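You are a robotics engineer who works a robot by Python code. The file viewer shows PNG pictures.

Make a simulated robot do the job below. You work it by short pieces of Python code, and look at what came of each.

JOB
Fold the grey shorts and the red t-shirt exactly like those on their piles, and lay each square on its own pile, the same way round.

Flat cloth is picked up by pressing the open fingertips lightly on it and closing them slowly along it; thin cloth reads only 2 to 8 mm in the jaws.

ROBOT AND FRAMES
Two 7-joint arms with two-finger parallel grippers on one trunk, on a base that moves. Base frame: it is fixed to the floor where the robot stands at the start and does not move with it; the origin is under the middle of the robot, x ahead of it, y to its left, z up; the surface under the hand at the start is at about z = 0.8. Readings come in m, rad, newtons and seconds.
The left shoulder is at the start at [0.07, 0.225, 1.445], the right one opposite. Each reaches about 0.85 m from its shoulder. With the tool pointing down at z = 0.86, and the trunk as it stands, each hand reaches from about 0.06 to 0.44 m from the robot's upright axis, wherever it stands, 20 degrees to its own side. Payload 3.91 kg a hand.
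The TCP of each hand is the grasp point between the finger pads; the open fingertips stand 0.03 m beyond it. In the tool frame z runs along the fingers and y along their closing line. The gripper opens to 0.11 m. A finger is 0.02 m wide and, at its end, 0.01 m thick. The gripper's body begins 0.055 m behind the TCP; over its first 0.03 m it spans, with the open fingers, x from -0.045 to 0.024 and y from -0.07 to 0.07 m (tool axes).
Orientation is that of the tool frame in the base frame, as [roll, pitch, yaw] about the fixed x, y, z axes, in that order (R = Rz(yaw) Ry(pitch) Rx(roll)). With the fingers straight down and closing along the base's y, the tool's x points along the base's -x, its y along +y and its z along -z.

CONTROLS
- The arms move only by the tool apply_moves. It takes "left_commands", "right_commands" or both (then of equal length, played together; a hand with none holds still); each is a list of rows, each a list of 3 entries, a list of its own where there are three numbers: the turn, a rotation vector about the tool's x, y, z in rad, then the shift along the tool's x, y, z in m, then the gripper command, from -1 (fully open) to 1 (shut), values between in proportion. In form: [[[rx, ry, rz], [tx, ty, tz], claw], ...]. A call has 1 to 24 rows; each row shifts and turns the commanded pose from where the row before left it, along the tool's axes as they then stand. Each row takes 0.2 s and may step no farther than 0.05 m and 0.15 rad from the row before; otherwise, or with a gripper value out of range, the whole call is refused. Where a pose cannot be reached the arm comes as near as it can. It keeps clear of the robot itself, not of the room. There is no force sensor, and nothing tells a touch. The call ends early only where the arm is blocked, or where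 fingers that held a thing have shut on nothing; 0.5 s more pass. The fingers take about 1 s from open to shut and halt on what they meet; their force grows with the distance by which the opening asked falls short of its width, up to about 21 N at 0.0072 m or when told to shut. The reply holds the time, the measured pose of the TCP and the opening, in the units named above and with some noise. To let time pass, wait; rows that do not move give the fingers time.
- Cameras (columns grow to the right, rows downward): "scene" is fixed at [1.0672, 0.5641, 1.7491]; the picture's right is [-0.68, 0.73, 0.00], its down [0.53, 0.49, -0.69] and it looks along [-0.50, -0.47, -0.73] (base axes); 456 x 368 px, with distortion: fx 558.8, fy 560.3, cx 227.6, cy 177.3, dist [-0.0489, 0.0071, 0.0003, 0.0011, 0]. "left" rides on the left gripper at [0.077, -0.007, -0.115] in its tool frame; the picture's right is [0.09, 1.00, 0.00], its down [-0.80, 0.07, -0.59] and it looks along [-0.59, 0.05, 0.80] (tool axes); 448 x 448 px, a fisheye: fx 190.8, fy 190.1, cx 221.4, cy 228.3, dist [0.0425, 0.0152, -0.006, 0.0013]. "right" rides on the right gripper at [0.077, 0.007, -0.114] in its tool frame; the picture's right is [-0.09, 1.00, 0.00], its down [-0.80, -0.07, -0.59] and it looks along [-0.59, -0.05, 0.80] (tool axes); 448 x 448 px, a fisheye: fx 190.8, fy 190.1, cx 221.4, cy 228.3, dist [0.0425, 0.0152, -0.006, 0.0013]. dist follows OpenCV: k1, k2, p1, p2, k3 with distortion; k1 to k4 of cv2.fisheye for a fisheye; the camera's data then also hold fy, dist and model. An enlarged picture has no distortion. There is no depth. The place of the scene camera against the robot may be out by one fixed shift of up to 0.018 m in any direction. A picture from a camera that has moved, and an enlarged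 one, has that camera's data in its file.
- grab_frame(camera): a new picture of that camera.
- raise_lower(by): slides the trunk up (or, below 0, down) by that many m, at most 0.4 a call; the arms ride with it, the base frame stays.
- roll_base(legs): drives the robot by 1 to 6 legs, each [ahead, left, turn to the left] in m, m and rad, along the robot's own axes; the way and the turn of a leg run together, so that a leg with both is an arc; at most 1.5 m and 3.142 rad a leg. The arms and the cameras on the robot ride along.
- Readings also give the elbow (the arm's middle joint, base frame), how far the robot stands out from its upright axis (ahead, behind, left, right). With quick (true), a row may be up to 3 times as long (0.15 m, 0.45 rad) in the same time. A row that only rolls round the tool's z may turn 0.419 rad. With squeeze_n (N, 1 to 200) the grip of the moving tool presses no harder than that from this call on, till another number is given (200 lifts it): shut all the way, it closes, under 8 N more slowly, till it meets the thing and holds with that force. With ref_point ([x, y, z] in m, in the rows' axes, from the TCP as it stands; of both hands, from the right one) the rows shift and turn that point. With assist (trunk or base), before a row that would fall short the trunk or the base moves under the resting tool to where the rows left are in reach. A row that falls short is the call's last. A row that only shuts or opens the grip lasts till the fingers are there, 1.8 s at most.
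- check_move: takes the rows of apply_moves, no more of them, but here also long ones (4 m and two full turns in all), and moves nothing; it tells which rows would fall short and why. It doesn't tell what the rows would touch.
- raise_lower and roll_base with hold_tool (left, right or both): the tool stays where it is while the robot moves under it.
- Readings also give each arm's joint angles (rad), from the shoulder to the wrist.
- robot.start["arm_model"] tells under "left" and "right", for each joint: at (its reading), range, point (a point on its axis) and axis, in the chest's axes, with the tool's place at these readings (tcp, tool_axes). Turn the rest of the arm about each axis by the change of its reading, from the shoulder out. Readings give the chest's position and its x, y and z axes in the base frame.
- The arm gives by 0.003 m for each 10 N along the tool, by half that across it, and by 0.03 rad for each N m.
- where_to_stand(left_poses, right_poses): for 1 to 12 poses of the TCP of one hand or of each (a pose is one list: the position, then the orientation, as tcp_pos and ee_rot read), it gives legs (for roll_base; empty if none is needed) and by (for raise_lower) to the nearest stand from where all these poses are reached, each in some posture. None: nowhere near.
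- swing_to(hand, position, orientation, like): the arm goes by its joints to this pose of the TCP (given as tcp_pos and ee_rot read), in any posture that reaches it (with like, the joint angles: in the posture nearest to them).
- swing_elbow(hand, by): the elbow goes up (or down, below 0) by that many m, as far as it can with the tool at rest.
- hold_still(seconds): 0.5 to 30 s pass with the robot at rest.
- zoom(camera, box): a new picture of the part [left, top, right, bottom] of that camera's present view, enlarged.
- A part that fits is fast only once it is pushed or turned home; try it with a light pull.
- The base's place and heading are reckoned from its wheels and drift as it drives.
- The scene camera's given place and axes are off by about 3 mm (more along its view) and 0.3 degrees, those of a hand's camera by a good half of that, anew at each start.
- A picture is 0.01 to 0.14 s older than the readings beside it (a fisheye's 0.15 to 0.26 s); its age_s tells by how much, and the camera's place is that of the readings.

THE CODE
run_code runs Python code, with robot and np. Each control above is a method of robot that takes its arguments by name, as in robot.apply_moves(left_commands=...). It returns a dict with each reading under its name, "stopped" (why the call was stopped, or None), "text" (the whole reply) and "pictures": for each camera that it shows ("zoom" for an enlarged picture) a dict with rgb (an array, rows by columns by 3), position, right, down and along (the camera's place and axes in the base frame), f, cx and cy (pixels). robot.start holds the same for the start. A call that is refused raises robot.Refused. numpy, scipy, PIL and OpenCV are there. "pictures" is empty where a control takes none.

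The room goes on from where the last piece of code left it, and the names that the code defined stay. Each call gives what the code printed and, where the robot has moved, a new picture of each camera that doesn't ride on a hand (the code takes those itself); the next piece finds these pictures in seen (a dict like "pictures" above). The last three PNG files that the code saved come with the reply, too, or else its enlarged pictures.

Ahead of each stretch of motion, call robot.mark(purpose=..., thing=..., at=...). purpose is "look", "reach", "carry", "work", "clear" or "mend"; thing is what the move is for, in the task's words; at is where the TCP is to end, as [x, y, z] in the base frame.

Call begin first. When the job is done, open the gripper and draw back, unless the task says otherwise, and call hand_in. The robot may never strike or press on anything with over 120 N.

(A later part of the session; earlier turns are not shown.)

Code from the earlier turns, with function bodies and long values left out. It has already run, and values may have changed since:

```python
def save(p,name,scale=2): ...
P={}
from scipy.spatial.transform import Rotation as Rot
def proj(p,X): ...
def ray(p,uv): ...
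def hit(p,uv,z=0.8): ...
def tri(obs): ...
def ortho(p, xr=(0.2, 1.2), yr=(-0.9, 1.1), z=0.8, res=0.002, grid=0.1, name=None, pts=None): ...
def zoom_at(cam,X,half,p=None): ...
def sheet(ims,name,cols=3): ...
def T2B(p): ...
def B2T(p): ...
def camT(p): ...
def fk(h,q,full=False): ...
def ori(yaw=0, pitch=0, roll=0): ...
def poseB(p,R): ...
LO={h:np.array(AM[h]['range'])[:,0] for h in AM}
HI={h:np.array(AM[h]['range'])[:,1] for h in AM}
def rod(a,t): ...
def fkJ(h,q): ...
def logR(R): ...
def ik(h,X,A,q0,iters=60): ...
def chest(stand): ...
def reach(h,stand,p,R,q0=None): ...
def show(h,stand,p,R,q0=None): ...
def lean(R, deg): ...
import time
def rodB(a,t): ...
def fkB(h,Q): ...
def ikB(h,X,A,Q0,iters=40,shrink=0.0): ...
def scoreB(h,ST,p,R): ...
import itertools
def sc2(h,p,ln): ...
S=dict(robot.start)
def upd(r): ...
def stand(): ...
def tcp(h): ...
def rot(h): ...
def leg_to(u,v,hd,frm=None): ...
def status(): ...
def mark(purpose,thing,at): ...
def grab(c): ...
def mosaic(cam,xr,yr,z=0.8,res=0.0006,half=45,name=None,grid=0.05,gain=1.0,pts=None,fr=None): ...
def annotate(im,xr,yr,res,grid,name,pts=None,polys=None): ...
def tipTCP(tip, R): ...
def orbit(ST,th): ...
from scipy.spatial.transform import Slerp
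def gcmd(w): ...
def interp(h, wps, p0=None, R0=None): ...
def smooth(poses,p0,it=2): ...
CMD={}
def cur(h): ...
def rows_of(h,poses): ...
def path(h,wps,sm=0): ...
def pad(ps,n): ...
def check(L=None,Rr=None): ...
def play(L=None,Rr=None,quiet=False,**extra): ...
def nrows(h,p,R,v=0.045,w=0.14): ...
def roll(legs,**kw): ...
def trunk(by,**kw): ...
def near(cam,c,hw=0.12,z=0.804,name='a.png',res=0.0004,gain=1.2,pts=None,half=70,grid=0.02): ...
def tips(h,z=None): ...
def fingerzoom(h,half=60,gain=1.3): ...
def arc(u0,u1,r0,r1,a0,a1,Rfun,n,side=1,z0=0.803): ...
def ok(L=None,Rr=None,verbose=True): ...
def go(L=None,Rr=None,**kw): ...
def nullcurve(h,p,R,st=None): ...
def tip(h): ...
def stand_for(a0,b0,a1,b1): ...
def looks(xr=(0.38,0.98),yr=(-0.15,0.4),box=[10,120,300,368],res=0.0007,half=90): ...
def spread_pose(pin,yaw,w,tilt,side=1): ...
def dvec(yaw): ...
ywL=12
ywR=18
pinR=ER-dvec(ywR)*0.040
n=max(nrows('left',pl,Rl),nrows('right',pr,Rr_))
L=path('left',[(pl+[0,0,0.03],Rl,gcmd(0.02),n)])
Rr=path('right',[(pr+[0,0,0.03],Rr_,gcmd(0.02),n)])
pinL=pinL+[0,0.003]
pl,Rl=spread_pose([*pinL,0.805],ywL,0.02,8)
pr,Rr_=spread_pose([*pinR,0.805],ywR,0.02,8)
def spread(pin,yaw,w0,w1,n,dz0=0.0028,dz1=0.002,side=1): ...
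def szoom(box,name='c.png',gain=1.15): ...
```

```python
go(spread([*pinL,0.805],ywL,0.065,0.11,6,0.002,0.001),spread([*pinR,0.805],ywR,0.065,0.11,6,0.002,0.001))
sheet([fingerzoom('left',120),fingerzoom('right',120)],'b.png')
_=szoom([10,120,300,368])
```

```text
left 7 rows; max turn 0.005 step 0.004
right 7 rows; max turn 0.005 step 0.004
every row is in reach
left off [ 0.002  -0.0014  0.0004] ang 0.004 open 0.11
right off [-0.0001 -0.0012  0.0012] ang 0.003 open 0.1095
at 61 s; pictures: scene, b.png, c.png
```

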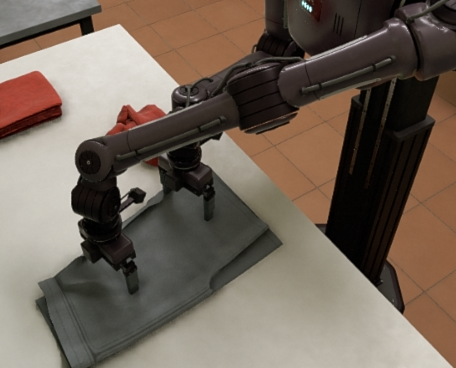

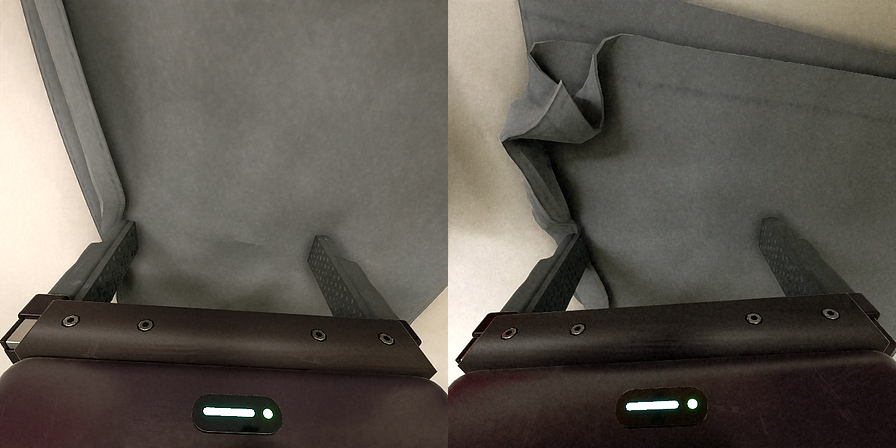

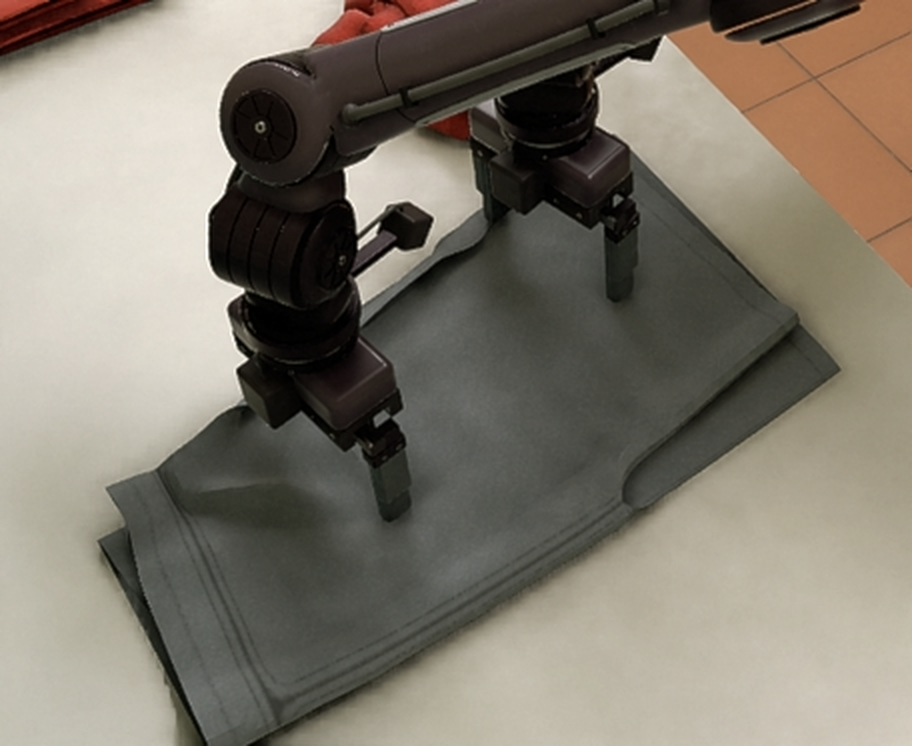

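```python
def flick(h,yaw):
    p,R=cur(h); d=np.r_[dvec(yaw),0]
    return path(h,[(p+d*0.003+[0,0,0.004],None,None,1),(p+d*0.03+[0,0,0.008],None,None,3),(p+d*0.035+[0,0,0.07],None,None,3)])
go(flick('left',ywL),flick('right',ywR)); looks()
```

```text
left 7 rows; max turn 0.000 step 0.021
right 7 rows; max turn 0.000 step 0.021
left hand would fall short: row 3, 4 (row 3: joint 3 at its end (1 is at the shoulder); short by 0.01 m and 0.0 rad; another posture of the arm reaches the last pose; with assist the robot looks for a place from which the rows are in reach)
right hand would fall short: row 5, 6, 7 (row 5: the arm would meet the robot's body; short by 0.009 m and 0.0 rad; another posture of the arm reaches the last pose; with assist the robot looks for a place from which the rows are in reach)
Traceback (most recent call last):
  File "code36", line 5, in <module>
    go(flick('left',ywL),flick('right',ywR)); looks()
    ~~^^^^^^^^^^^^^^^^^^^^^^^^^^^^^^^^^^^^^^
  File "code20", line 15, in go
    if not ok(L,Rr): raise RuntimeError('not in reach')
                     ^^^^^^^^^^^^^^^^^^^^^^^^^^^^^^^^^^
RuntimeError: not in reach
at 61 s; pictures: scene
```

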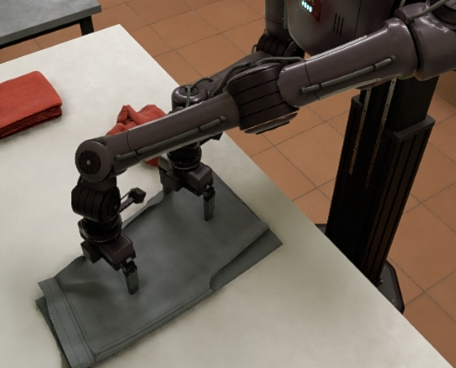

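```python
status(); nullcurve('right',tcp('right'),rot('right')); print(); nullcurve('left',tcp('left'),rot('left'))
def flick(h,yaw,tl,up):
    p,R=cur(h); d=np.r_[dvec(yaw),0]; R1=ori(yaw,0,-3); R2=ori(yaw,tl,-6)
    return path(h,[(p+d*0.003+[0,0,0.004],None,None,1),(p+d*0.028+[0,0,0.008],R1,None,3),(p+d*0.03+[0,0,up],R2,None,3)])
for tl in (0,10,20): ok(flick('left',ywL,tl,0.07),flick('right',ywR,tl,0.07))
```

```text
t 60.8 stand [ 0.157  0.168 -2.543  1.312]
  left [0.7501 0.1501 0.8359] z [ 0.   -0.01 -1.  ] y [-0.21  0.98 -0.01] open 0.11 q [ 1.27 -0.32 -2.43  0.31 -0.96  0.58  2.78] elb [0.5  0.27 1.21]
  right [0.5394 0.0788 0.8367] z [ 0.   -0.01 -1.  ] y [-0.31  0.95 -0.01] open 0.1095 q [-0.09 -0.04 -0.28  1.75 -0.64 -1.69  0.55] elb [ 0.21 -0.04  1.01]
[-0.08  0.03 -0.42  1.75 -0.12 -1.67  0.18] elb(chest) [ 0.06 -0.23 -0.3 ]
[-0.06  0.05 -0.48  1.75  0.1  -1.67  0.03] elb(chest) [ 0.06 -0.23 -0.3 ]
[-0.08  0.01 -0.38  1.74 -0.27 -1.67  0.29] elb(chest) [ 0.06 -0.22 -0.3 ]
[-0.06  0.06 -0.51  1.74  0.2  -1.67 -0.04] elb(chest) [ 0.07 -0.23 -0.3 ]
[-0.08 -0.01 -0.34  1.73 -0.4  -1.68  0.38] elb(chest) [ 0.06 -0.22 -0.3 ]
[-0.05  0.07 -0.54  1.74  0.28 -1.67 -0.1 ] elb(chest) [ 0.07 -0.24 -0.3 ]
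[-0.07 -0.04 -0.29  1.71 -0.61 -1.69  0.53] elb(chest) [ 0.06 -0.21 -0.3 ]
[-0.01  0.09 -0.61  1.72  0.54 -1.68 -0.29] elb(chest) [ 0.08 -0.24 -0.3 ]
[-0.06 -0.06 -0.26  1.7  -0.72 -1.69  0.61] elb(chest) [ 0.07 -0.2  -0.3 ]
[ 0.    0.09 -0.64  1.71  0.65 -1.69 -0.36] elb(chest) [ 0.08 -0.24 -0.3 ]
[-0.06 -0.06 -0.25  1.7  -0.74 -1.69  0.62] elb(chest) [ 0.07 -0.2  -0.3 ]
[ 0.05  0.1  -0.71  1.68  0.88 -1.71 -0.53] elb(chest) [ 0.1  -0.24 -0.3 ]
[-0.04 -0.1  -0.19  1.67 -0.95 -1.71  0.78] elb(chest) [ 0.07 -0.19 -0.3 ]
[ 0.06  0.1  -0.72  1.67  0.94 -1.71 -0.57] elb(chest) [ 0.1  -0.24 -0.3 ]
[-0.03 -0.12 -0.17  1.65 -1.05 -1.72  0.85] elb(chest) [ 0.08 -0.19 -0.3 ]
[ 0.11  0.11 -0.78  1.63  1.14 -1.74 -0.72] elb(chest) [ 0.11 -0.24 -0.3 ]
[-0.   -0.16 -0.11  1.61 -1.22 -1.75  0.97] elb(chest) [ 0.08 -0.18 -0.3 ]
[ 0.13  0.11 -0.81  1.61  1.23 -1.75 -0.78] elb(chest) [ 0.12 -0.25 -0.29]
[ 0.01 -0.19 -0.08  1.59 -1.33 -1.77  1.05] elb(chest) [ 0.09 -0.17 -0.29]
[ 0.17  0.12 -0.85  1.59  1.35 -1.78 -0.87] elb(chest) [ 0.13 -0.25 -0.29]
[ 0.02 -0.21 -0.06  1.58 -1.38 -1.79  1.08] elb(chest) [ 0.09 -0.16 -0.29]
[ 0.17  0.12 -0.86  1.58  1.36 -1.78 -0.87] elb(chest) [ 0.13 -0.25 -0.29]
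[ 0.02 -0.21 -0.05  1.57 -1.39 -1.79  1.09] elb(chest) [ 0.09 -0.16 -0.29]
[ 0.18  0.12 -0.86  1.58  1.37 -1.78 -0.88] elb(chest) [ 0.13 -0.25 -0.29]
[ 0.03 -0.22 -0.04  1.56 -1.43 -1.8   1.12] elb(chest) [ 0.09 -0.16 -0.29]
[ 0.21  0.13 -0.9   1.56  1.47 -1.81 -0.94] elb(chest) [ 0.14 -0.25 -0.29]
[ 0.8   0.43 -1.28  1.55 -1.47 -0.68  2.2 ] elb(chest) [ 0.27 -0.33 -0.19]
[ 0.98  0.45 -1.53  1.59 -1.35 -0.53  2.28] elb(chest) [ 0.3  -0.34 -0.15]
[ 1.16  0.43 -1.77  1.62 -1.22 -0.39  2.37] elb(chest) [ 0.32 -0.33 -0.11]
[ 1.31  0.38 -1.98  1.64 -1.09 -0.27  2.46] elb(chest) [ 0.34 -0.32 -0.08]
[ 1.57  0.21 -2.33  1.69 -0.82 -0.08  2.66] elb(chest) [ 0.36 -0.28 -0.01]
[ 1.72  0.04 -2.57  1.72 -0.58  0.03  2.83] elb(chest) [ 0.36 -0.23  0.03]

[ 0.7  -0.26 -0.28  0.66  0.02 -1.4   0.62] elb(chest) [ 0.27  0.14 -0.21]
[ 0.72 -0.23 -0.29  0.65 -0.18 -1.39  0.81] elb(chest) [ 0.27  0.15 -0.21]
[ 0.7  -0.29 -0.26  0.65  0.2  -1.39  0.44] elb(chest) [ 0.26  0.13 -0.2 ]
[ 0.72 -0.23 -0.3   0.64 -0.25 -1.39  0.87] elb(chest) [ 0.27  0.15 -0.2 ]
[ 0.72 -0.33 -0.23  0.61  0.37 -1.37  0.29] elb(chest) [ 0.27  0.12 -0.2 ]
[ 0.76 -0.21 -0.31  0.6  -0.4  -1.36  1.02] elb(chest) [ 0.28  0.16 -0.2 ]
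[ 0.72 -0.33 -0.22  0.6   0.4  -1.36  0.25] elb(chest) [ 0.27  0.12 -0.2 ]
[ 0.76 -0.21 -0.32  0.6  -0.42 -1.36  1.04] elb(chest) [ 0.28  0.16 -0.2 ]
[ 0.73 -0.34 -0.22  0.59  0.43 -1.35  0.23] elb(chest) [ 0.27  0.12 -0.2 ]
[ 0.77 -0.2  -0.32  0.59 -0.45 -1.35  1.07] elb(chest) [ 0.28  0.16 -0.2 ]
[ 0.73 -0.34 -0.21  0.59  0.45 -1.35  0.21] elb(chest) [ 0.27  0.12 -0.2 ]
[ 0.78 -0.2  -0.33  0.58 -0.48 -1.34  1.1 ] elb(chest) [ 0.28  0.16 -0.19]
[ 0.74 -0.35 -0.2   0.57  0.48 -1.34  0.17] elb(chest) [ 0.27  0.12 -0.19]
[ 0.79 -0.19 -0.34  0.56 -0.51 -1.33  1.13] elb(chest) [ 0.29  0.16 -0.19]
[ 0.74 -0.36 -0.19  0.56  0.51 -1.33  0.14] elb(chest) [ 0.27  0.11 -0.19]
[ 0.82 -0.19 -0.36  0.52 -0.59 -1.3   1.21] elb(chest) [ 0.29  0.16 -0.19]
[ 0.77 -0.38 -0.15  0.52  0.59 -1.3   0.06] elb(chest) [ 0.27  0.11 -0.18]
[ 0.86 -0.18 -0.4   0.47 -0.67 -1.25  1.3 ] elb(chest) [ 0.3   0.16 -0.18]
[ 1.   -0.2  -0.56  0.25 -0.85 -1.06  1.51] elb(chest) [ 0.32  0.15 -0.14]
[ 1.11 -0.26 -0.65  0.04 -0.86 -0.91  1.53] elb(chest) [ 0.33  0.14 -0.11]
left 7 rows; max turn 0.017 step 0.021
right 7 rows; max turn 0.017 step 0.021
left hand would fall short: row 3 (row 3: the arm would meet the robot's body; short by 0.008 m and 0.017 rad; another posture of the arm reaches the last pose; with assist the robot looks for a place from which the rows are in reach)
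right hand would fall short: row 6, 7 (row 6: the arm would meet the robot's body; short by 0.018 m and 0.017 rad; another posture of the arm reaches the last pose; with assist the robot looks for a place from which the rows are in reach)
left 7 rows; max turn 0.061 step 0.021
right 7 rows; max turn 0.061 step 0.021
left hand would fall short: row 3 (row 3: the arm would meet the robot's body; short by 0.008 m and 0.017 rad; another posture of the arm reaches the last pose; with assist the robot looks for a place from which the rows are in reach)
left 7 rows; max turn 0.118 step 0.021
right 7 rows; max turn 0.118 step 0.021
left hand would fall short: row 3 (row 3: the arm would meet the robot's body; short by 0.008 m and 0.017 rad; another posture of the arm reaches the last pose; with assist the robot looks for a place from which the rows are in reach)
at 61 s; pictures: scene
```

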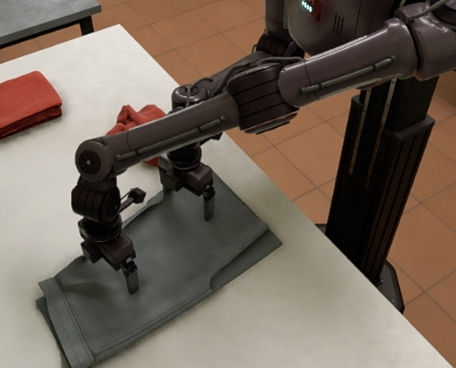

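```python
def flick(h,yaw,tl,up):
    p,R=cur(h); d=np.r_[dvec(yaw),0]; R1=ori(yaw,7,-3); R2=ori(yaw,tl,-5)
    return path(h,[(p+d*0.003+[0,0,0.004],None,None,1),(p+d*0.028+[-0.003,0,0.008],R1,None,3),(p+d*0.03+[-0.005,0,up],R2,None,3)])
go(flick('left',ywL,12,0.08),flick('right',ywR,12,0.08)); looks()
```

```text
left 7 rows; max turn 0.043 step 0.024
right 7 rows; max turn 0.043 step 0.024
every row is in reach
left off [ 0.0008 -0.0007 -0.0002] ang 0.004 open 0.11
right off [-0.0001 -0.0002  0.    ] ang 0.002 open 0.1097
at 63 s; pictures: scene, a.png, b.png, c.png
```

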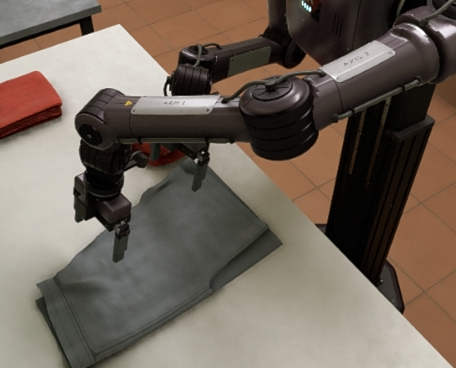

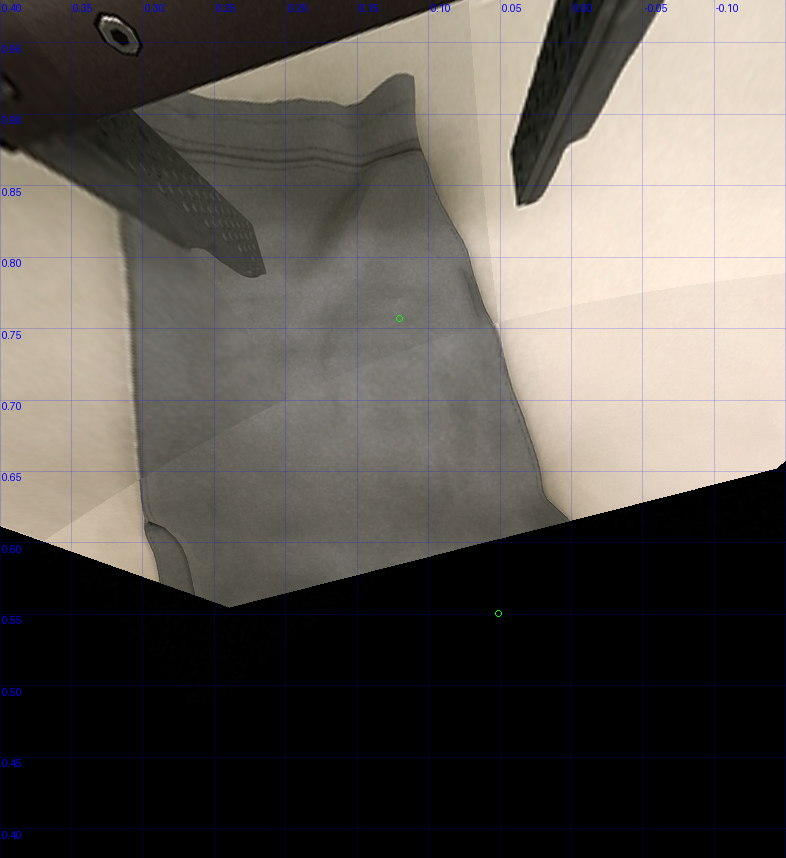

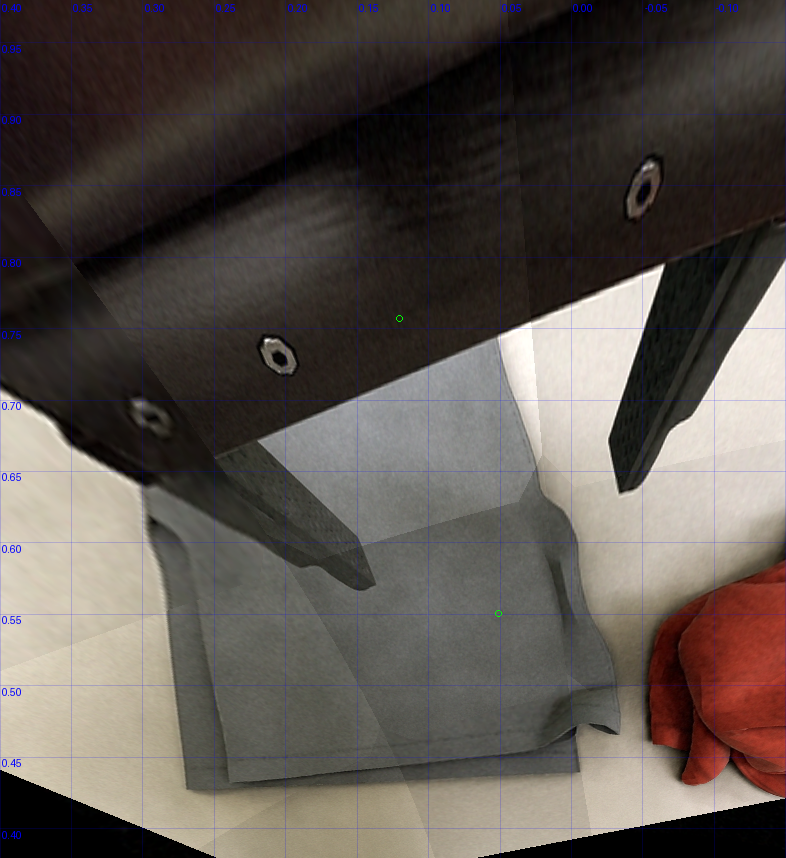

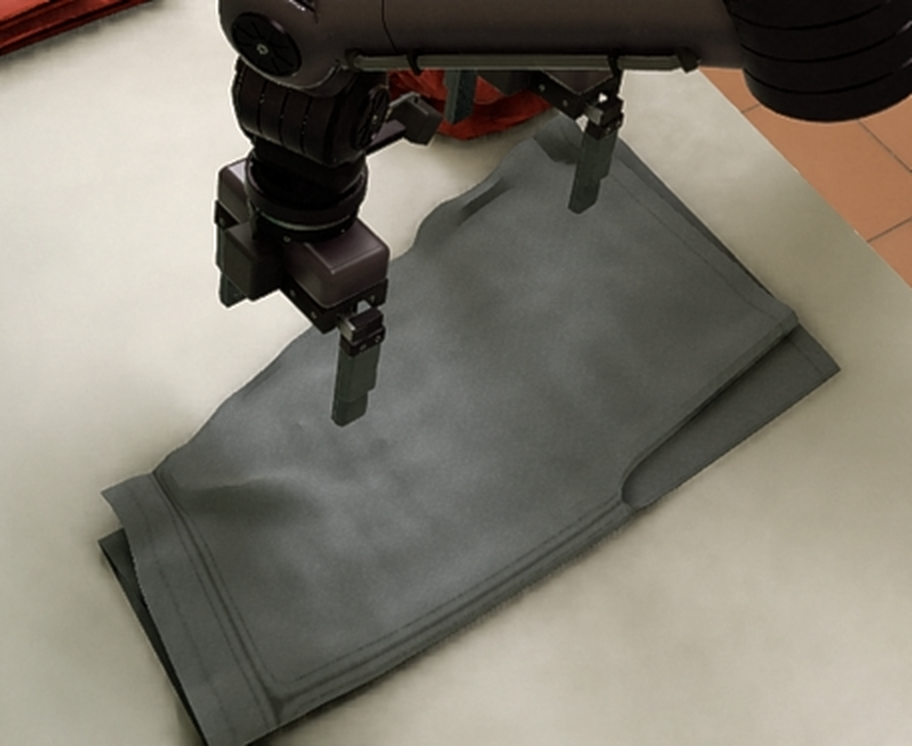

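```python
RgL=ori(-87.5); RgR=ori(92.5)
gl=np.array([0.628,0.272]); gr=np.array([0.638,0.06])
qR=show('right',stand(),[*gr,0.93],RgR,[1.3,0.5,-1.9,1.6,-1.1,-0.2,0.8])
show('right',stand(),[*gr,0.83],RgR,qR); show('left',stand(),[*gl,0.83],RgL,S['left_joint angles'])
def swingpath(h,q1):
    c,Rc=chest(stand()); q0=np.array(S[h+'_joint angles'])
    for s in np.linspace(0,1,7):
        x,a,pts=fk(h,q0+(q1-q0)*s,True); print(np.round(Rc@x+c,3),np.round(Rc@a[:,2],2),'elb',np.round(Rc@pts[3]+c,2))
swingpath('right',qR)
```

```text
r [0.64 0.06 0.93] err 0.000 marg 0.27 [ 1.55  0.37 -1.93  1.49 -1.2   0.01  1.04] elb [ 0.49 -0.16  1.3 ]
r [0.64 0.06 0.83] err 0.000 marg 0.31 [ 1.22  0.32 -1.78  1.23 -1.16 -0.2   0.81] elb [ 0.48 -0.15  1.21]
l [0.63 0.27 0.83] err 0.000 marg 0.33 [ 1.22  0.47 -1.8   1.38 -1.13 -0.23  0.99] elb [0.5  0.5  1.22]
[0.536 0.049 0.918] [ 0.23 -0.02 -0.97] elb [ 0.18 -0.06  1.01]
[0.596 0.175 0.978] [ 0.47  0.25 -0.85] elb [ 0.26 -0.08  1.02]
[0.592 0.273 1.01 ] [ 0.47  0.48 -0.74] elb [ 0.34 -0.09  1.04]
[0.566 0.313 0.993] [ 0.34  0.56 -0.76] elb [ 0.41 -0.11  1.09]
[0.561 0.282 0.948] [ 0.19  0.47 -0.86] elb [ 0.46 -0.13  1.15]
[0.59  0.19  0.916] [ 0.08  0.25 -0.97] elb [ 0.49 -0.15  1.22]
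[0.638 0.06  0.93 ] [-0.  0. -1.] elb [ 0.49 -0.16  1.3 ]
at 63 s; pictures: none, as the robot has not moved
```

```python
def pitched(R,deg,yaw=0):  # tip the fingers forward (toward heading yaw) by deg
    a=np.radians(yaw); return Rot.from_rotvec(np.radians(deg)*np.array([np.sin(a),-np.cos(a),0])).as_matrix()@R
n=max(nrows('left',[*gl,0.9],RgL),nrows('right',[*gr,0.9],RgR))
L=path('left',[([*gl,0.9],RgL,gcmd(0.075),n)]); Rr=path('right',[([*gr,0.9],RgR,gcmd(0.075),n)])
ok(path('left',[([*gl,0.9],RgL,0,n),([*gl,0.83],RgL,0,2),([*gl,1.12],pitched(RgL,45),0,7)]),path('right',[([*gr,0.9],RgR,0,n),([*gr,0.83],RgR,0,2),([*gr,1.12],pitched(RgR,45),0,7)]))
```

```text
left 22 rows; max turn 0.134 step 0.041
right 22 rows; max turn 0.112 step 0.041
right hand would fall short: row 2, 3, 4, 5, 6, 7, 8, 9, 10, 11, 12, 13, 19, 20, 21, 22 (row 2: the arm would meet the robot's body; short by 0.004 m and 0.052 rad; another posture of the arm reaches the last pose; with assist the robot looks for a place from which the rows are in reach)
at 63 s; pictures: scene
```

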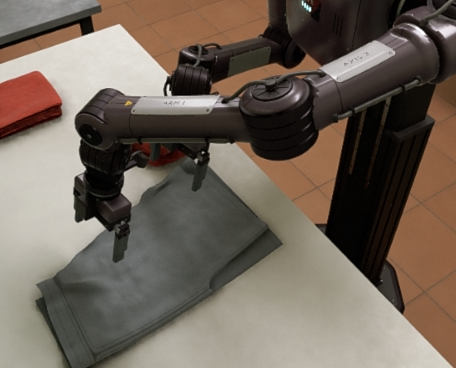

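```python
mark('reach','grey shorts',[*gl,0.83])
n=nrows('left',[*gl,0.91],RgL)
go(path('left',[([*gl,0.91],RgL,gcmd(0.075),n)]),None)
def swing(h,p,R,like=None):
    ps=poseB(p,R); kw=dict(hand=h,position=ps[:3],orientation=ps[3:])
    if like is not None: kw['like']=[float(a) for a in like]
    r=upd(robot.swing_to(**kw)); CMD.pop(h,None); return r
mark('reach','grey shorts',[*gr,0.83])
try:
    r=swing('right',[*gr,0.93],RgR,qR); print(r['text'][-400:])
except robot.Refused as e: print('refused',e)
status()
```

```text
left 13 rows; max turn 0.134 step 0.015
every row is in reach
left off [ 0.0006 -0.0012 -0.0001] ang 0.004 open 0.0751
, -1.763]
right_opening: 0.1097
right_joint angles: [1.527, 0.403, -1.892, 1.538, -1.23, -0.028, 1.051]
right_elbow: [0.443, -0.283, 1.292]
trunk travel left (down, up): [-0.806, 0.134]
robot x, y, heading: [0.1919, 0.1263, -0.282]
stands out: [0.56, 0.26, 0.42, 0.4]
chest position: [0.1988, 0.1255, 1.3108]
chest axes: [[0.9615, -0.2748, -0.0047], [0.2748, 0.9615, -0.0001], [0.0046, -0.0011, 1.0]]
t 71.2 stand [ 0.157  0.168 -2.657  1.311]
  left [0.6284 0.2708 0.9095] z [-0. -0. -1.] y [ 1.    0.04 -0.  ] open 0.0751 q [ 1.67  0.44 -2.17  1.66 -1.01  0.04  1.29] elb [0.52 0.49 1.33]
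  right [0.6379 0.0607 0.9298] z [-0.01  0.   -1.  ] y [-1.   -0.04  0.01] open 0.1097 q [ 1.53  0.4  -1.89  1.54 -1.23 -0.03  1.05] elb [ 0.5  -0.17  1.29]
at 71 s; pictures: scene
```

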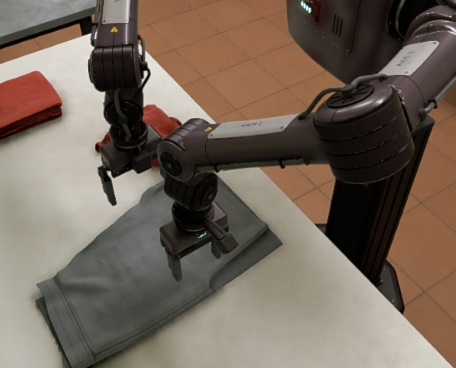

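```python
pts=[[gl[0]+s*0.0375,gl[1]] for s in (-1,1)]+[[gr[0]+s*0.0375,gr[1]] for s in (-1,1)]
mosaic('left',(0.38,0.98),(-0.1,0.4),z=0.807,res=0.0007,name='a.png',gain=1.2,half=100,pts=pts)
mosaic('right',(0.38,0.98),(-0.1,0.4),z=0.807,res=0.0007,name='b.png',gain=1.2,half=100,pts=pts)
ok(path('left',[([*gl,0.83],RgL,0,2),([*gl,1.12],pitched(RgL,45),0,7)]),path('right',[([*gr,0.83],RgR,0,2),([*gr,1.12],pitched(RgR,45),0,7)]))
```

```text
left 9 rows; max turn 0.112 step 0.041
right 9 rows; max turn 0.112 step 0.050
every row is in reach
at 71 s; pictures: scene, a.png, b.png
```

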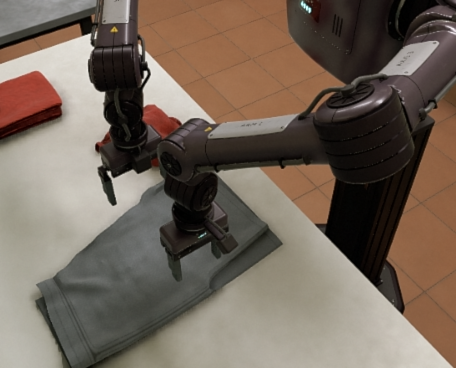

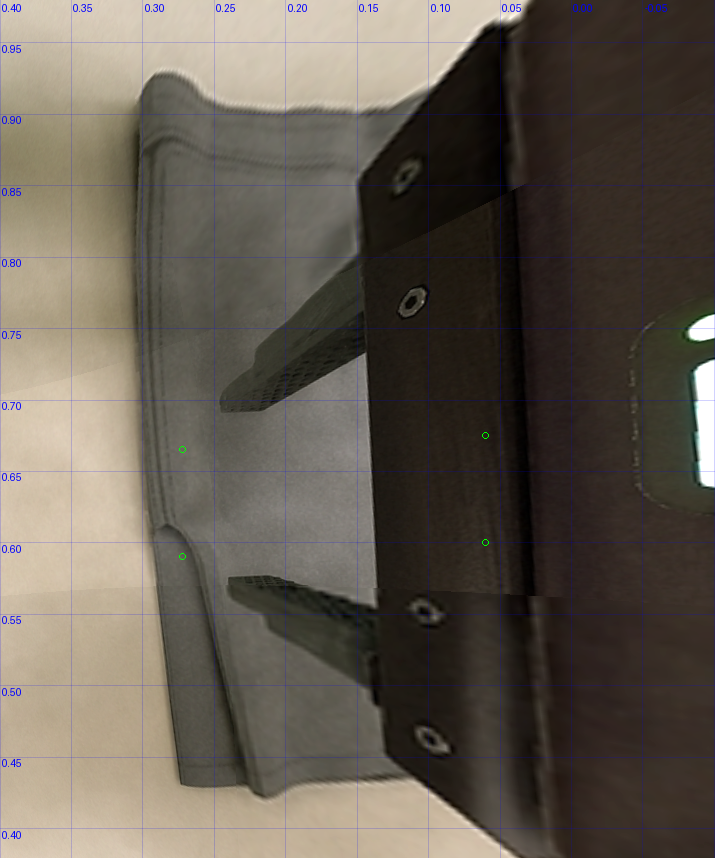

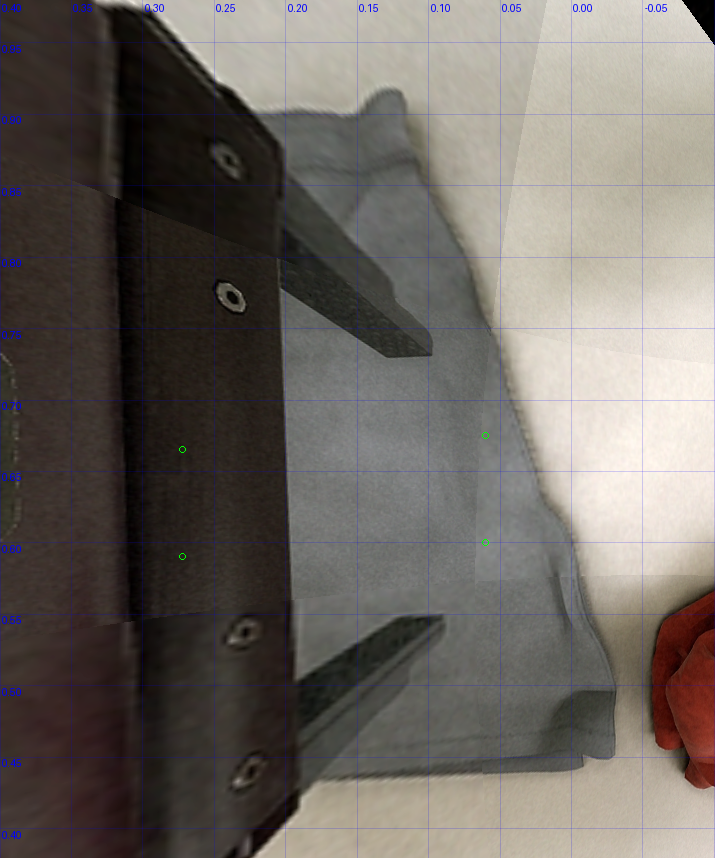

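```python
gl=np.array([0.629,0.246]); gr=np.array([0.637,0.068])
g=gcmd(0.08)
go(path('left',[([*gl,0.85],RgL,g,3),([*gl,0.8325],None,g,2)]),path('right',[([*gr,0.85],RgR,g,3),([*gr,0.8325],None,g,2)]))
def shut(hs=('left','right'),n=10,**kw):
    ps={h:path(h,[(None,None,1.0,n),(None,None,1.0,2)]) for h in hs}
    return play(ps.get('left'),ps.get('right'),**kw)
shut(); status()
sheet([fingerzoom('left',90),fingerzoom('right',90)],'b.png'); _=szoom([10,120,300,368])
```

```text
left 5 rows; max turn 0.000 step 0.022
right 5 rows; max turn 0.002 step 0.027
every row is in reach
left off [ 0.001  -0.0018  0.0023] ang 0.002 open 0.0801
right off [0.0007 0.0006 0.0023] ang 0.007 open 0.0796
left off [ 0.0001 -0.0018  0.0025] ang 0.004 open 0.0109
right off [0.001  0.0007 0.0034] ang 0.014 open 0.0159
t 79.4 stand [ 0.157  0.168 -2.657  1.309]
  left [0.6291 0.2442 0.835 ] z [ 0. -0. -1.] y [1.   0.04 0.  ] open 0.0109 q [ 1.5   0.3  -2.21  1.45 -0.91 -0.    1.27] elb [0.53 0.45 1.28]
  right [0.638  0.0687 0.8359] z [ 0.01 -0.   -1.  ] y [-1.   -0.05 -0.01] open 0.0159 q [ 1.35  0.3  -1.96  1.33 -1.07 -0.12  0.96] elb [ 0.5  -0.14  1.24]
at 79 s; pictures: scene, b.png, c.png
```

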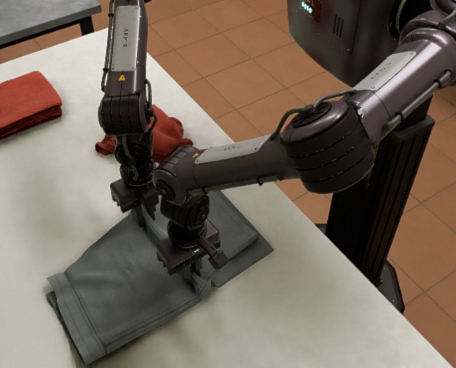

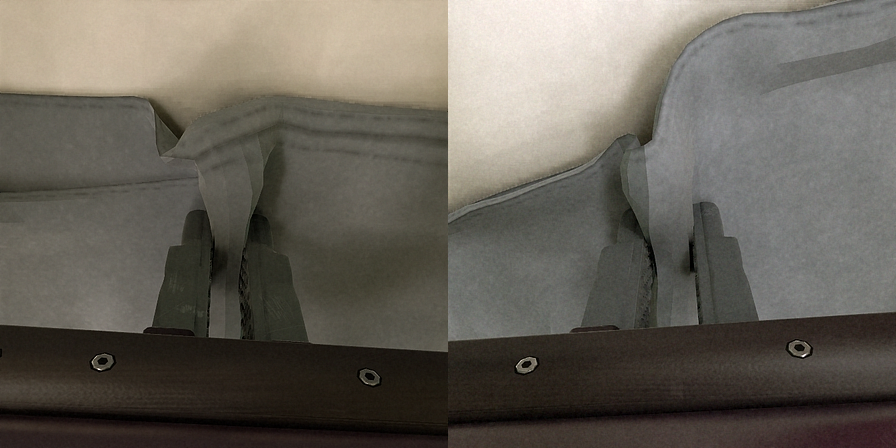

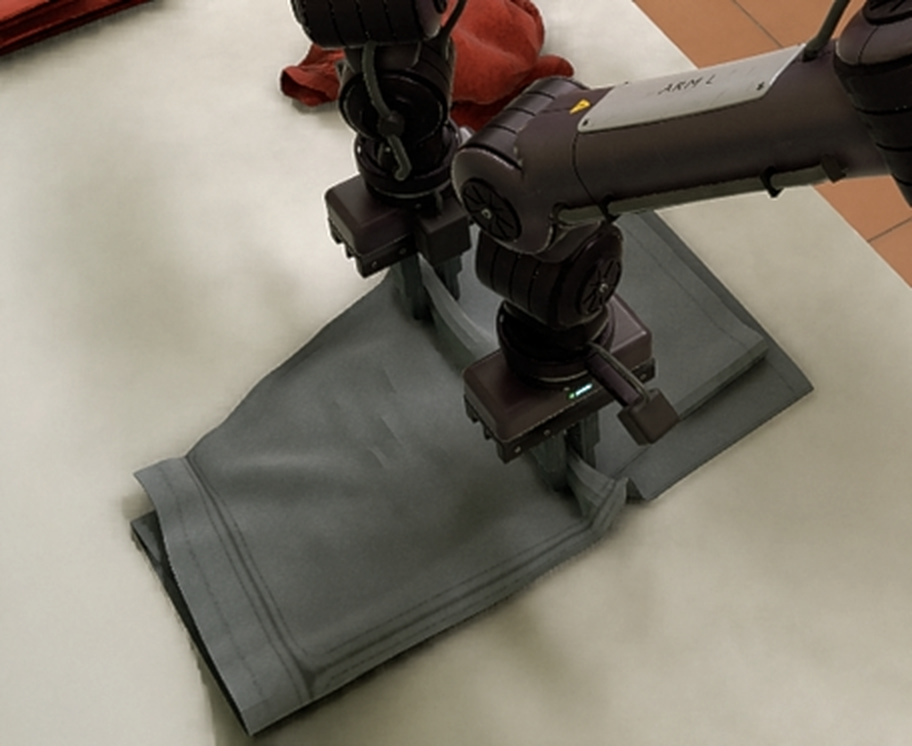

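```python
mark('work','grey shorts',[*gl,1.14])
go(path('left',[([*gl,0.85],None,None,2),([*gl,0.95],None,None,5)]),path('right',[([*gr,0.85],None,None,2),([*gr,0.95],None,None,5)]))
sheet([fingerzoom('left',120),fingerzoom('right',120)],'b.png'); _=szoom([10,120,300,368])
```

```text
left 7 rows; max turn 0.000 step 0.020
right 7 rows; max turn 0.000 step 0.020
every row is in reach
left off [ 0.0008 -0.0019 -0.0004] ang 0.004 open 0.0104
right off [-0.0001 -0.      0.0001] ang 0.008 open 0.0135
at 82 s; pictures: scene, b.png, c.png
```

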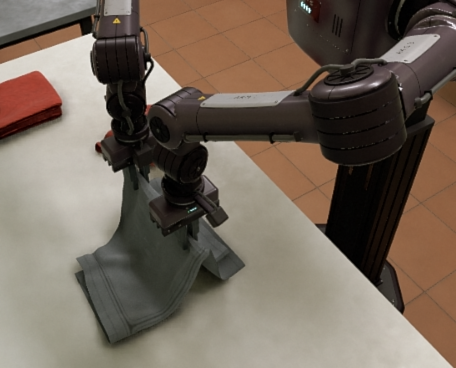

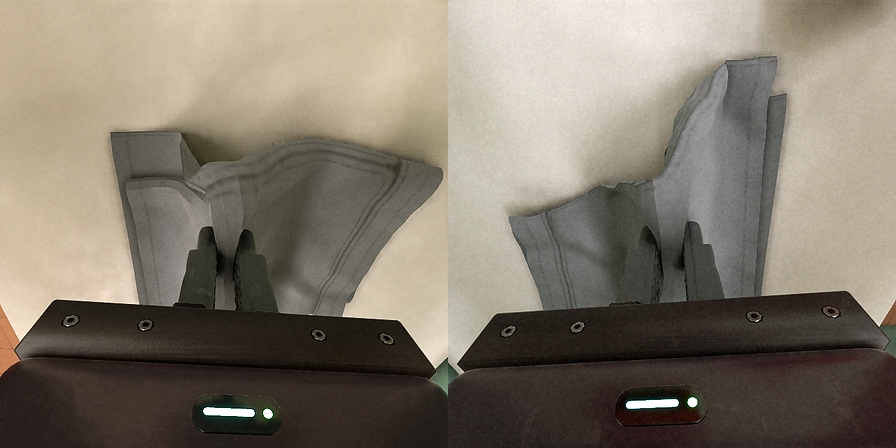

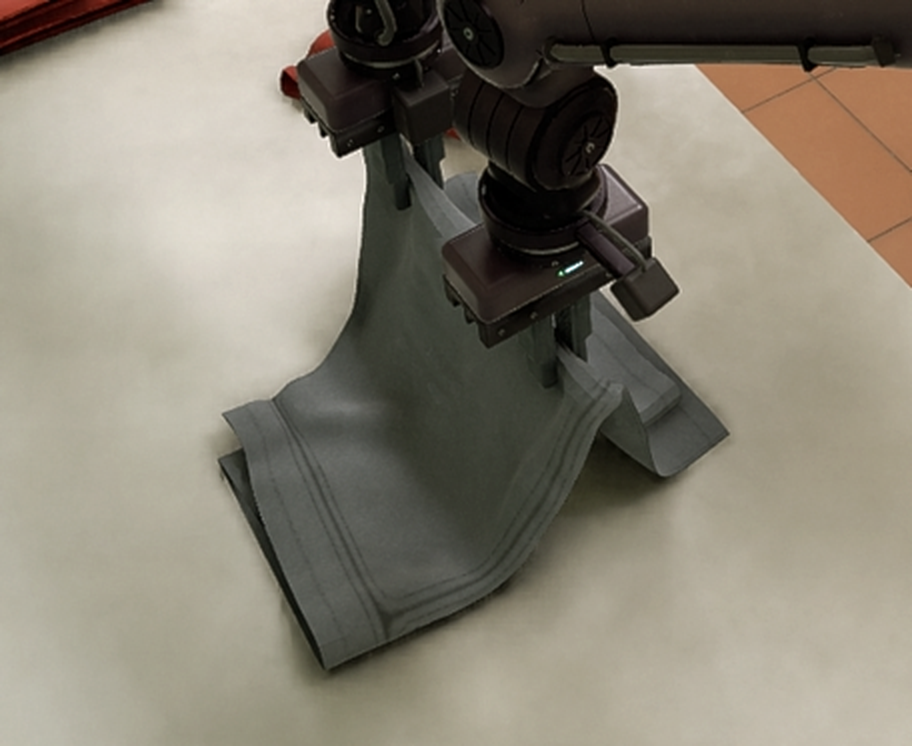

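```python
pl0=camT(P['left']); pr0=camT(P['right']); ps0=camT(P['scene'])
print('left wall',[np.round(hit(pl0,np.array(uv)/2,0.0),3) for uv in [(765,135),(720,225),(672,315)]],[np.round(hit(pr0,np.array(uv)/2,0.0),3) for uv in [(822,207),(796,290)]])
print('legs behind',[np.round(hit(ps0,uv,0.0),2) for uv in [(318,47),(380,93),(456,45),(418,22)]])
def track(h,q,poses,st=None,w=None):
    st=stand() if st is None else st; c,Rc=chest(st); q=np.array(q,float); out=[]
    for p,R,*_ in poses:
        X=Rc.T@(np.array(p)-c); A=Rc.T@R
        for it in range(6):
            x,a,J,pts=fkJ(h,q); e=np.r_[X-x,logR(A@a.T)]; W=np.ones(7)
            for _ in range(2):
                Jw=J*W; dq=Jw.T@np.linalg.solve(Jw@Jw.T+1e-4*np.eye(6),e)
                W=np.where(((q>=HI[h]-0.03)&(dq>0))|((q<=LO[h]+0.03)&(dq<0)),0,W)
            q=np.clip(q+dq,LO[h],HI[h])
        x,a,J,pts=fkJ(h,q); out.append((q.copy(),Rc@pts[3]+c,np.linalg.norm(X-x)+0.2*np.linalg.norm(logR(A@a.T))))
    return out
def test(h,q0,q1):
    x0,a0=fk(h,np.array(q0)); x1,a1=fk(h,np.array(q1)); sl=Slerp([0,1],Rot.from_matrix([a0,a1]))
    o=track(h,q0,[(x0+(x1-x0)*s,sl(s).as_matrix()) for s in np.linspace(0,1,20)],st=(0,0,0,0)); print(np.round(o[-1][0],2),q1)
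test('left',[1.82,0.81,-2.05,1.81,-1.24,0.1,2.54],[1.55,0.83,-2.2,1.35,-0.93,0.12,1.08])
test('right',[-0.07,-0.12,-0.04,1.85,-0.52,-1.81,0.54],[0.02,-0.08,-1.45,1.65,0.07,-1.73,2.33])
test('left',[1.68,0.62,-2.15,1.3,-1.32,0.08,1.16],[1.37,0.21,-1.74,0.99,-1.16,0.02,2.62])
test('right',[-0.11,0.,-1.,2.02,-0.08,-1.9,2.11],[-0.03,-0.04,-0.52,1.86,-0.58,-1.92,0.72])
status()
```

```text
left wall [array([-0.42 ,  1.197,  0.   ]), array([-0.031,  1.182,  0.   ]), array([0.342, 1.177, 0.   ])] [array([-0.061,  1.192,  0.   ]), array([0.26 , 1.211, 0.   ])]
legs behind [array([-0.98, -1.12,  0.  ]), array([-0.97, -0.64,  0.  ]), array([-1.64, -0.71,  0.  ]), array([-1.64, -1.  ,  0.  ])]
[ 1.64  0.78 -2.38  1.37 -0.83  0.19  1.16] [1.55, 0.83, -2.2, 1.35, -0.93, 0.12, 1.08]
[ 0.01 -0.08 -1.43  1.65  0.01 -1.73  2.37] [0.02, -0.08, -1.45, 1.65, 0.07, -1.73, 2.33]
[ 1.36  0.21 -1.72  0.98 -1.17  0.    2.61] [1.37, 0.21, -1.74, 0.99, -1.16, 0.02, 2.62]
[-0.03 -0.05 -0.51  1.86 -0.61 -1.92  0.74] [-0.03, -0.04, -0.52, 1.86, -0.58, -1.92, 0.72]
t 81.7 stand [ 0.157  0.168 -2.657  1.31 ]
  left [0.6298 0.2441 0.9496] z [ 0. -0. -1.] y [1.   0.04 0.  ] open 0.0104 q [ 1.73  0.4  -2.1   1.69 -1.09  0.09  1.36] elb [0.52 0.48 1.35]
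  right [0.6369 0.068  0.9501] z [ 0.01 -0.   -1.  ] y [-1.   -0.05 -0.01] open 0.0135 q [ 1.55  0.4  -1.86  1.57 -1.28 -0.03  1.08] elb [ 0.5  -0.17  1.3 ]
at 82 s; pictures: none, as the robot has not moved
```

```python
F=np.array([0.545,0.898]); aP=-20.5
def pile_pose(h,s,z,pit,F=F,aP=aP,lat=None):
    a=np.radians(aP); ax=np.array([np.cos(a),np.sin(a)]); lt=np.array([-np.sin(a),np.cos(a)])
    l=(lat or {'left':0.085,'right':-0.093})[h]; R=pitched(ori(aP+(-90 if h=='left' else 90)),pit,aP)
    return tipTCP([*(F+ax*s+lt*l),z],R),R
def laypath(h,n=10,p0=35,p1=58):
    return [pile_pose(h,0.33-0.30*s,1.10-0.26*s,p0+(p1-p0)*s) for s in np.linspace(0,1,n)]
def carry(p,R,s_from,s_to):
    c0,R0=chest(s_from); c1,R1=chest(s_to); M=R1@R0.T; return M@(p-c0)+c1,M@R
def seg(p0,R0,p1,R1,n):
    sl=Slerp([0,1],Rot.from_matrix([R0,R1])); return [(p0+(p1-p0)*s,sl(s).as_matrix()) for s in np.linspace(0,1,n+1)[1:]]
t0=time.time(); res=[]; s0=stand()
for u,v,hd in itertools.product([0.08,0.13,0.18],[0.62,0.68,0.74,0.8],[-15,-5,5,15]):
    if np.hypot(u-0.36,v-1.0)<0.33: continue
    st=(u,v,hd,s0[3]); row=[]
    for h in ('left','right'):
        lp=laypath(h,7); p,R=carry(*lp[0],st,s0)
        o=track(h,S[h+'_joint angles'],seg(tcp(h),rot(h),p,R,6),s0); o2=track(h,o[-1][0],lp,st)
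        row+=[max(x[2] for x in o+o2),min(np.minimum(x[0]-LO[h],HI[h]-x[0]).min() for x in o+o2),max(x[1][1] for x in o2),min(x[1][2] for x in o2)]
    res.append((st,row))
for st,row in res:
    if row[0]<0.005 and row[4]<0.005: print(np.round(st,2),np.round(row,2))
print(time.time()-t0)
```

```text
[ 0.08  0.68 -5.    1.31] [0.   0.05 1.16 1.26 0.   0.   0.56 1.12]
[ 0.13  0.68 -5.    1.31] [0.   0.   1.17 1.26 0.   0.   0.57 1.11]
[  0.13   0.74 -15.     1.31] [0.   0.   1.21 1.25 0.   0.   0.57 1.12]
1.0913755893707275
at 82 s; pictures: none, as the robot has not moved
```

```python
def nullwalk(h,q,st,sign,steps=150):
    # follow the self-motion from q; sign=-1: elbow first goes down
    c,Rc=chest(st); q=np.array(q,float); X,A=fk(h,q); out=[]; prev=None
    for k in range(steps):
        x,a,J,pts=fkJ(h,q); nv=np.linalg.svd(J)[2][-1]
        if prev is None:
            dz=fkJ(h,q+0.01*nv)[3][3,2]-pts[3,2]; nv=nv*np.sign(dz)*sign
        elif nv@prev<0: nv=-nv
        prev=nv; q1=q+0.05*nv
        for it in range(2):
            x,a,J,pts=fkJ(h,q1); q1=q1+np.linalg.pinv(J)@np.r_[X-x,logR(A@a.T)]
        if (q1>HI[h]-0.02).any() or (q1<LO[h]+0.02).any():
            if np.minimum(q1-LO[h],HI[h]-q1).min()<np.minimum(q-LO[h],HI[h]-q).min(): break
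        q=q1; out.append((q.copy(),Rc@pts[3]+c))
    return out
t0=time.time()
for p0 in (45,55):
  for u,v,hd,z in itertools.product([0.08,0.13],[0.68,0.74,0.8],[-15,-5,5],[1.31]):
    if np.hypot(u-0.36,v-1.0)<0.33: continue
    st=(u,v,hd,z); row=[]
    for h in ('left','right'):
        lp=laypath(h,7,p0,58); p,R=carry(*lp[0],st,s0)
        o=track(h,S[h+'_joint angles'],seg(tcp(h),rot(h),p,R,6),s0); q=o[-1][0]; dz=0
        if h=='left':
            nw=nullwalk(h,q,s0,-1)
            if nw: i=int(np.argmin([x[1][2] for x in nw])); q=nw[i][0]; dz=nw[i][1][2]-o[-1][1][2]
        o2=track(h,q,lp,st)
        row+=[max(x[2] for x in o+o2),min(np.minimum(x[0]-LO[h],HI[h]-x[0]).min() for x in o2),max(x[1][1] for x in o2),min(x[1][2] for x in o2),dz]
    print(p0,np.round(st,2),np.round(row,2))
print(time.time()-t0)
```

```text
45 [  0.08   0.68 -15.     1.31] [ 0.    0.03  0.84  1.04 -0.26  0.26  0.    0.52  1.12  0.  ]
45 [ 0.08  0.68 -5.    1.31] [ 0.    0.03  0.87  1.03 -0.24  0.    0.    0.57  1.13  0.  ]
45 [0.08 0.68 5.   1.31] [ 0.    0.04  0.89  1.03 -0.19  0.01  0.    0.6   1.13  0.  ]
45 [  0.08   0.74 -15.     1.31] [ 0.    0.01  0.89  1.03 -0.28  0.01  0.03  0.56  1.11  0.  ]
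45 [ 0.08  0.74 -5.    1.31] [ 0.    0.04  0.92  1.02 -0.24  0.    0.    0.62  1.15  0.  ]
45 [0.08 0.74 5.   1.31] [ 0.    0.09  0.93  1.02 -0.19  0.04  0.    0.67  1.18  0.  ]
45 [  0.08   0.8  -15.     1.31] [ 0.    0.04  0.94  1.02 -0.28  0.    0.    0.63  1.17  0.  ]
45 [ 0.08  0.8  -5.    1.31] [ 0.    0.16  0.96  1.02 -0.24  0.17  0.    0.67  1.22  0.  ]
45 [0.08 0.8  5.   1.31] [ 0.    0.13  0.97  1.02 -0.17  0.03  0.    0.73  1.22  0.  ]
45 [  0.13   0.68 -15.     1.31] [ 0.    0.    0.81  1.02 -0.29  0.01  0.    0.53  1.11  0.  ]
45 [ 0.13  0.68 -5.    1.31] [ 0.    0.    0.85  1.02 -0.28  0.    0.    0.56  1.11  0.  ]
45 [0.13 0.68 5.   1.31] [ 0.    0.03  0.88  1.02 -0.26  0.03  0.    0.61  1.07  0.  ]
45 [  0.13   0.74 -15.     1.31] [ 0.    0.02  0.87  1.03 -0.31  0.    0.02  0.58  1.12  0.  ]
45 [ 0.13  0.74 -5.    1.31] [ 0.    0.01  0.9   1.03 -0.29  0.04  0.    0.62  1.09  0.  ]
45 [0.13 0.74 5.   1.31] [ 0.    0.05  0.92  1.03 -0.26  0.15  0.    0.67  1.07  0.  ]
55 [  0.08   0.68 -15.     1.31] [ 0.    0.24  0.88  1.01 -0.27  0.06  0.    0.52  1.12  0.  ]
55 [ 0.08  0.68 -5.    1.31] [ 0.    0.25  0.89  1.01 -0.25  0.    0.    0.56  1.13  0.  ]
55 [0.08 0.68 5.   1.31] [ 0.    0.23  0.9   1.01 -0.21  0.    0.    0.62  1.13  0.  ]
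55 [  0.08   0.74 -15.     1.31] [ 0.    0.19  0.92  1.01 -0.29  0.    0.    0.58  1.14  0.  ]
55 [ 0.08  0.74 -5.    1.31] [ 0.    0.24  0.93  1.01 -0.26  0.    0.    0.62  1.15  0.  ]
55 [0.08 0.74 5.   1.31] [ 0.    0.22  0.94  1.01 -0.21  0.03  0.    0.67  1.07  0.  ]
55 [  0.08   0.8  -15.     1.31] [ 0.    0.22  0.98  1.01 -0.29  0.    0.    0.63  1.17  0.  ]
55 [ 0.08  0.8  -5.    1.31] [ 0.    0.29  1.    1.01 -0.26  0.17  0.    0.67  1.22  0.  ]
55 [0.08 0.8  5.   1.31] [ 0.    0.16  1.    1.01 -0.21  0.03  0.    0.73  1.22  0.  ]
55 [  0.13   0.68 -15.     1.31] [ 0.    0.2   0.88  1.01 -0.29  0.03  0.    0.52  1.11  0.  ]
55 [ 0.13  0.68 -5.    1.31] [ 0.    0.23  0.89  1.01 -0.29  0.    0.    0.56  1.11  0.  ]
55 [0.13 0.68 5.   1.31] [ 0.    0.23  0.89  1.01 -0.27  0.05  0.    0.61  1.09  0.  ]
55 [  0.13   0.74 -15.     1.31] [ 0.    0.16  0.92  1.01 -0.31  0.    0.02  0.58  1.12  0.  ]
55 [ 0.13  0.74 -5.    1.31] [ 0.    0.24  0.93  1.01 -0.3   0.02  0.    0.62  1.09  0.  ]
55 [0.13 0.74 5.   1.31] [ 0.    0.23  0.94  1.01 -0.27  0.19  0.    0.67  1.08  0.  ]
2.4789838790893555
at 82 s; pictures: none, as the robot has not moved
```

```python
for u,v,hd in [(0.10,0.74,-10),(0.10,0.78,-10),(0.12,0.76,-10),(0.10,0.74,-5),(0.10,0.78,-14)]:
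    st=(u,v,hd,1.31); h='right'
    lp=laypath(h,7,52,58); p,R=carry(*lp[0],st,s0)
    o=track(h,S[h+'_joint angles'],seg(tcp(h),rot(h),p,R,6),s0); q=o[-1][0]
    nw=nullwalk(h,q,s0,-1); out=[]
    for q_,el in [(q,o[-1][1])]+nw[::8]:
        o2=track(h,q_,lp,st); out.append((round(el[2]-o[-1][1][2],2),round(max(x[2] for x in o2),3),round(min(np.minimum(x[0]-LO[h],HI[h]-x[0]).min() for x in o2),2)))
    print(st,[tuple(map(float,x)) for x in out],np.round(o2[-1][0],2))
```

```text
(0.1, 0.74, -10, 1.31) [(0.0, 0.0, 0.0), (-0.0, 0.0, 0.0), (-0.03, 0.0, 0.03), (-0.05, 0.0, 0.09), (-0.09, 0.0, 0.16), (-0.11, 0.0, 0.2), (-0.14, 0.0, 0.22), (-0.16, 0.0, 0.22), (-0.17, 0.0, 0.19), (-0.18, 0.0, 0.15), (-0.18, 0.0, 0.09), (-0.18, 0.0, 0.02)] [ 0.25 -0.36 -1.55  0.89  1.44 -0.82 -1.17]
(0.1, 0.78, -10, 1.31) [(0.0, 0.004, 0.0), (-0.0, 0.003, 0.0), (-0.03, 0.0, 0.02), (-0.07, 0.0, 0.23), (-0.1, 0.0, 0.29), (-0.13, 0.0, 0.32), (-0.16, 0.0, 0.34), (-0.17, 0.0, 0.33), (-0.19, 0.0, 0.31), (-0.2, 0.0, 0.26), (-0.2, 0.0, 0.06), (-0.2, 0.0, 0.0), (-0.2, 0.0, 0.02)] [ 0.12 -0.25 -1.33  1.11  1.39 -0.6  -1.34]
(0.12, 0.76, -10, 1.31) [(0.0, 0.001, 0.0), (-0.0, 0.001, 0.0), (-0.04, 0.001, 0.03), (-0.07, 0.0, 0.12), (-0.11, 0.0, 0.23), (-0.14, 0.0, 0.26), (-0.16, 0.0, 0.28), (-0.18, 0.0, 0.28), (-0.19, 0.0, 0.26), (-0.2, 0.0, 0.23), (-0.21, 0.0, 0.17), (-0.21, 0.0, 0.0), (-0.21, 0.0, 0.02)] [ 0.04 -0.31 -1.31  1.08  1.41 -0.5  -1.37]
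(0.1, 0.74, -5, 1.31) [(0.0, 0.035, 0.0), (-0.0, 0.014, 0.0), (-0.03, 0.0, 0.03), (-0.07, 0.0, 0.11), (-0.1, 0.0, 0.23), (-0.13, 0.0, 0.27), (-0.15, 0.0, 0.29), (-0.17, 0.0, 0.3), (-0.18, 0.0, 0.28), (-0.19, 0.0, 0.25), (-0.2, 0.0, 0.19), (-0.2, 0.0, 0.02), (-0.2, 0.0, 0.03)] [ 0.12 -0.35 -1.27  0.99  1.43 -0.56 -1.32]
(0.1, 0.78, -14, 1.31) [(0.0, 0.0, 0.0), (-0.0, 0.0, 0.0), (-0.03, 0.0, 0.07), (-0.06, 0.0, 0.18), (-0.09, 0.0, 0.23), (-0.12, 0.0, 0.26), (-0.14, 0.0, 0.27), (-0.16, 0.0, 0.27), (-0.17, 0.0, 0.24), (-0.18, 0.0, 0.18), (-0.19, 0.0, 0.02)] [ 0.49 -0.23 -1.9   1.03  1.45 -1.18 -0.99]
at 82 s; pictures: none, as the robot has not moved
```

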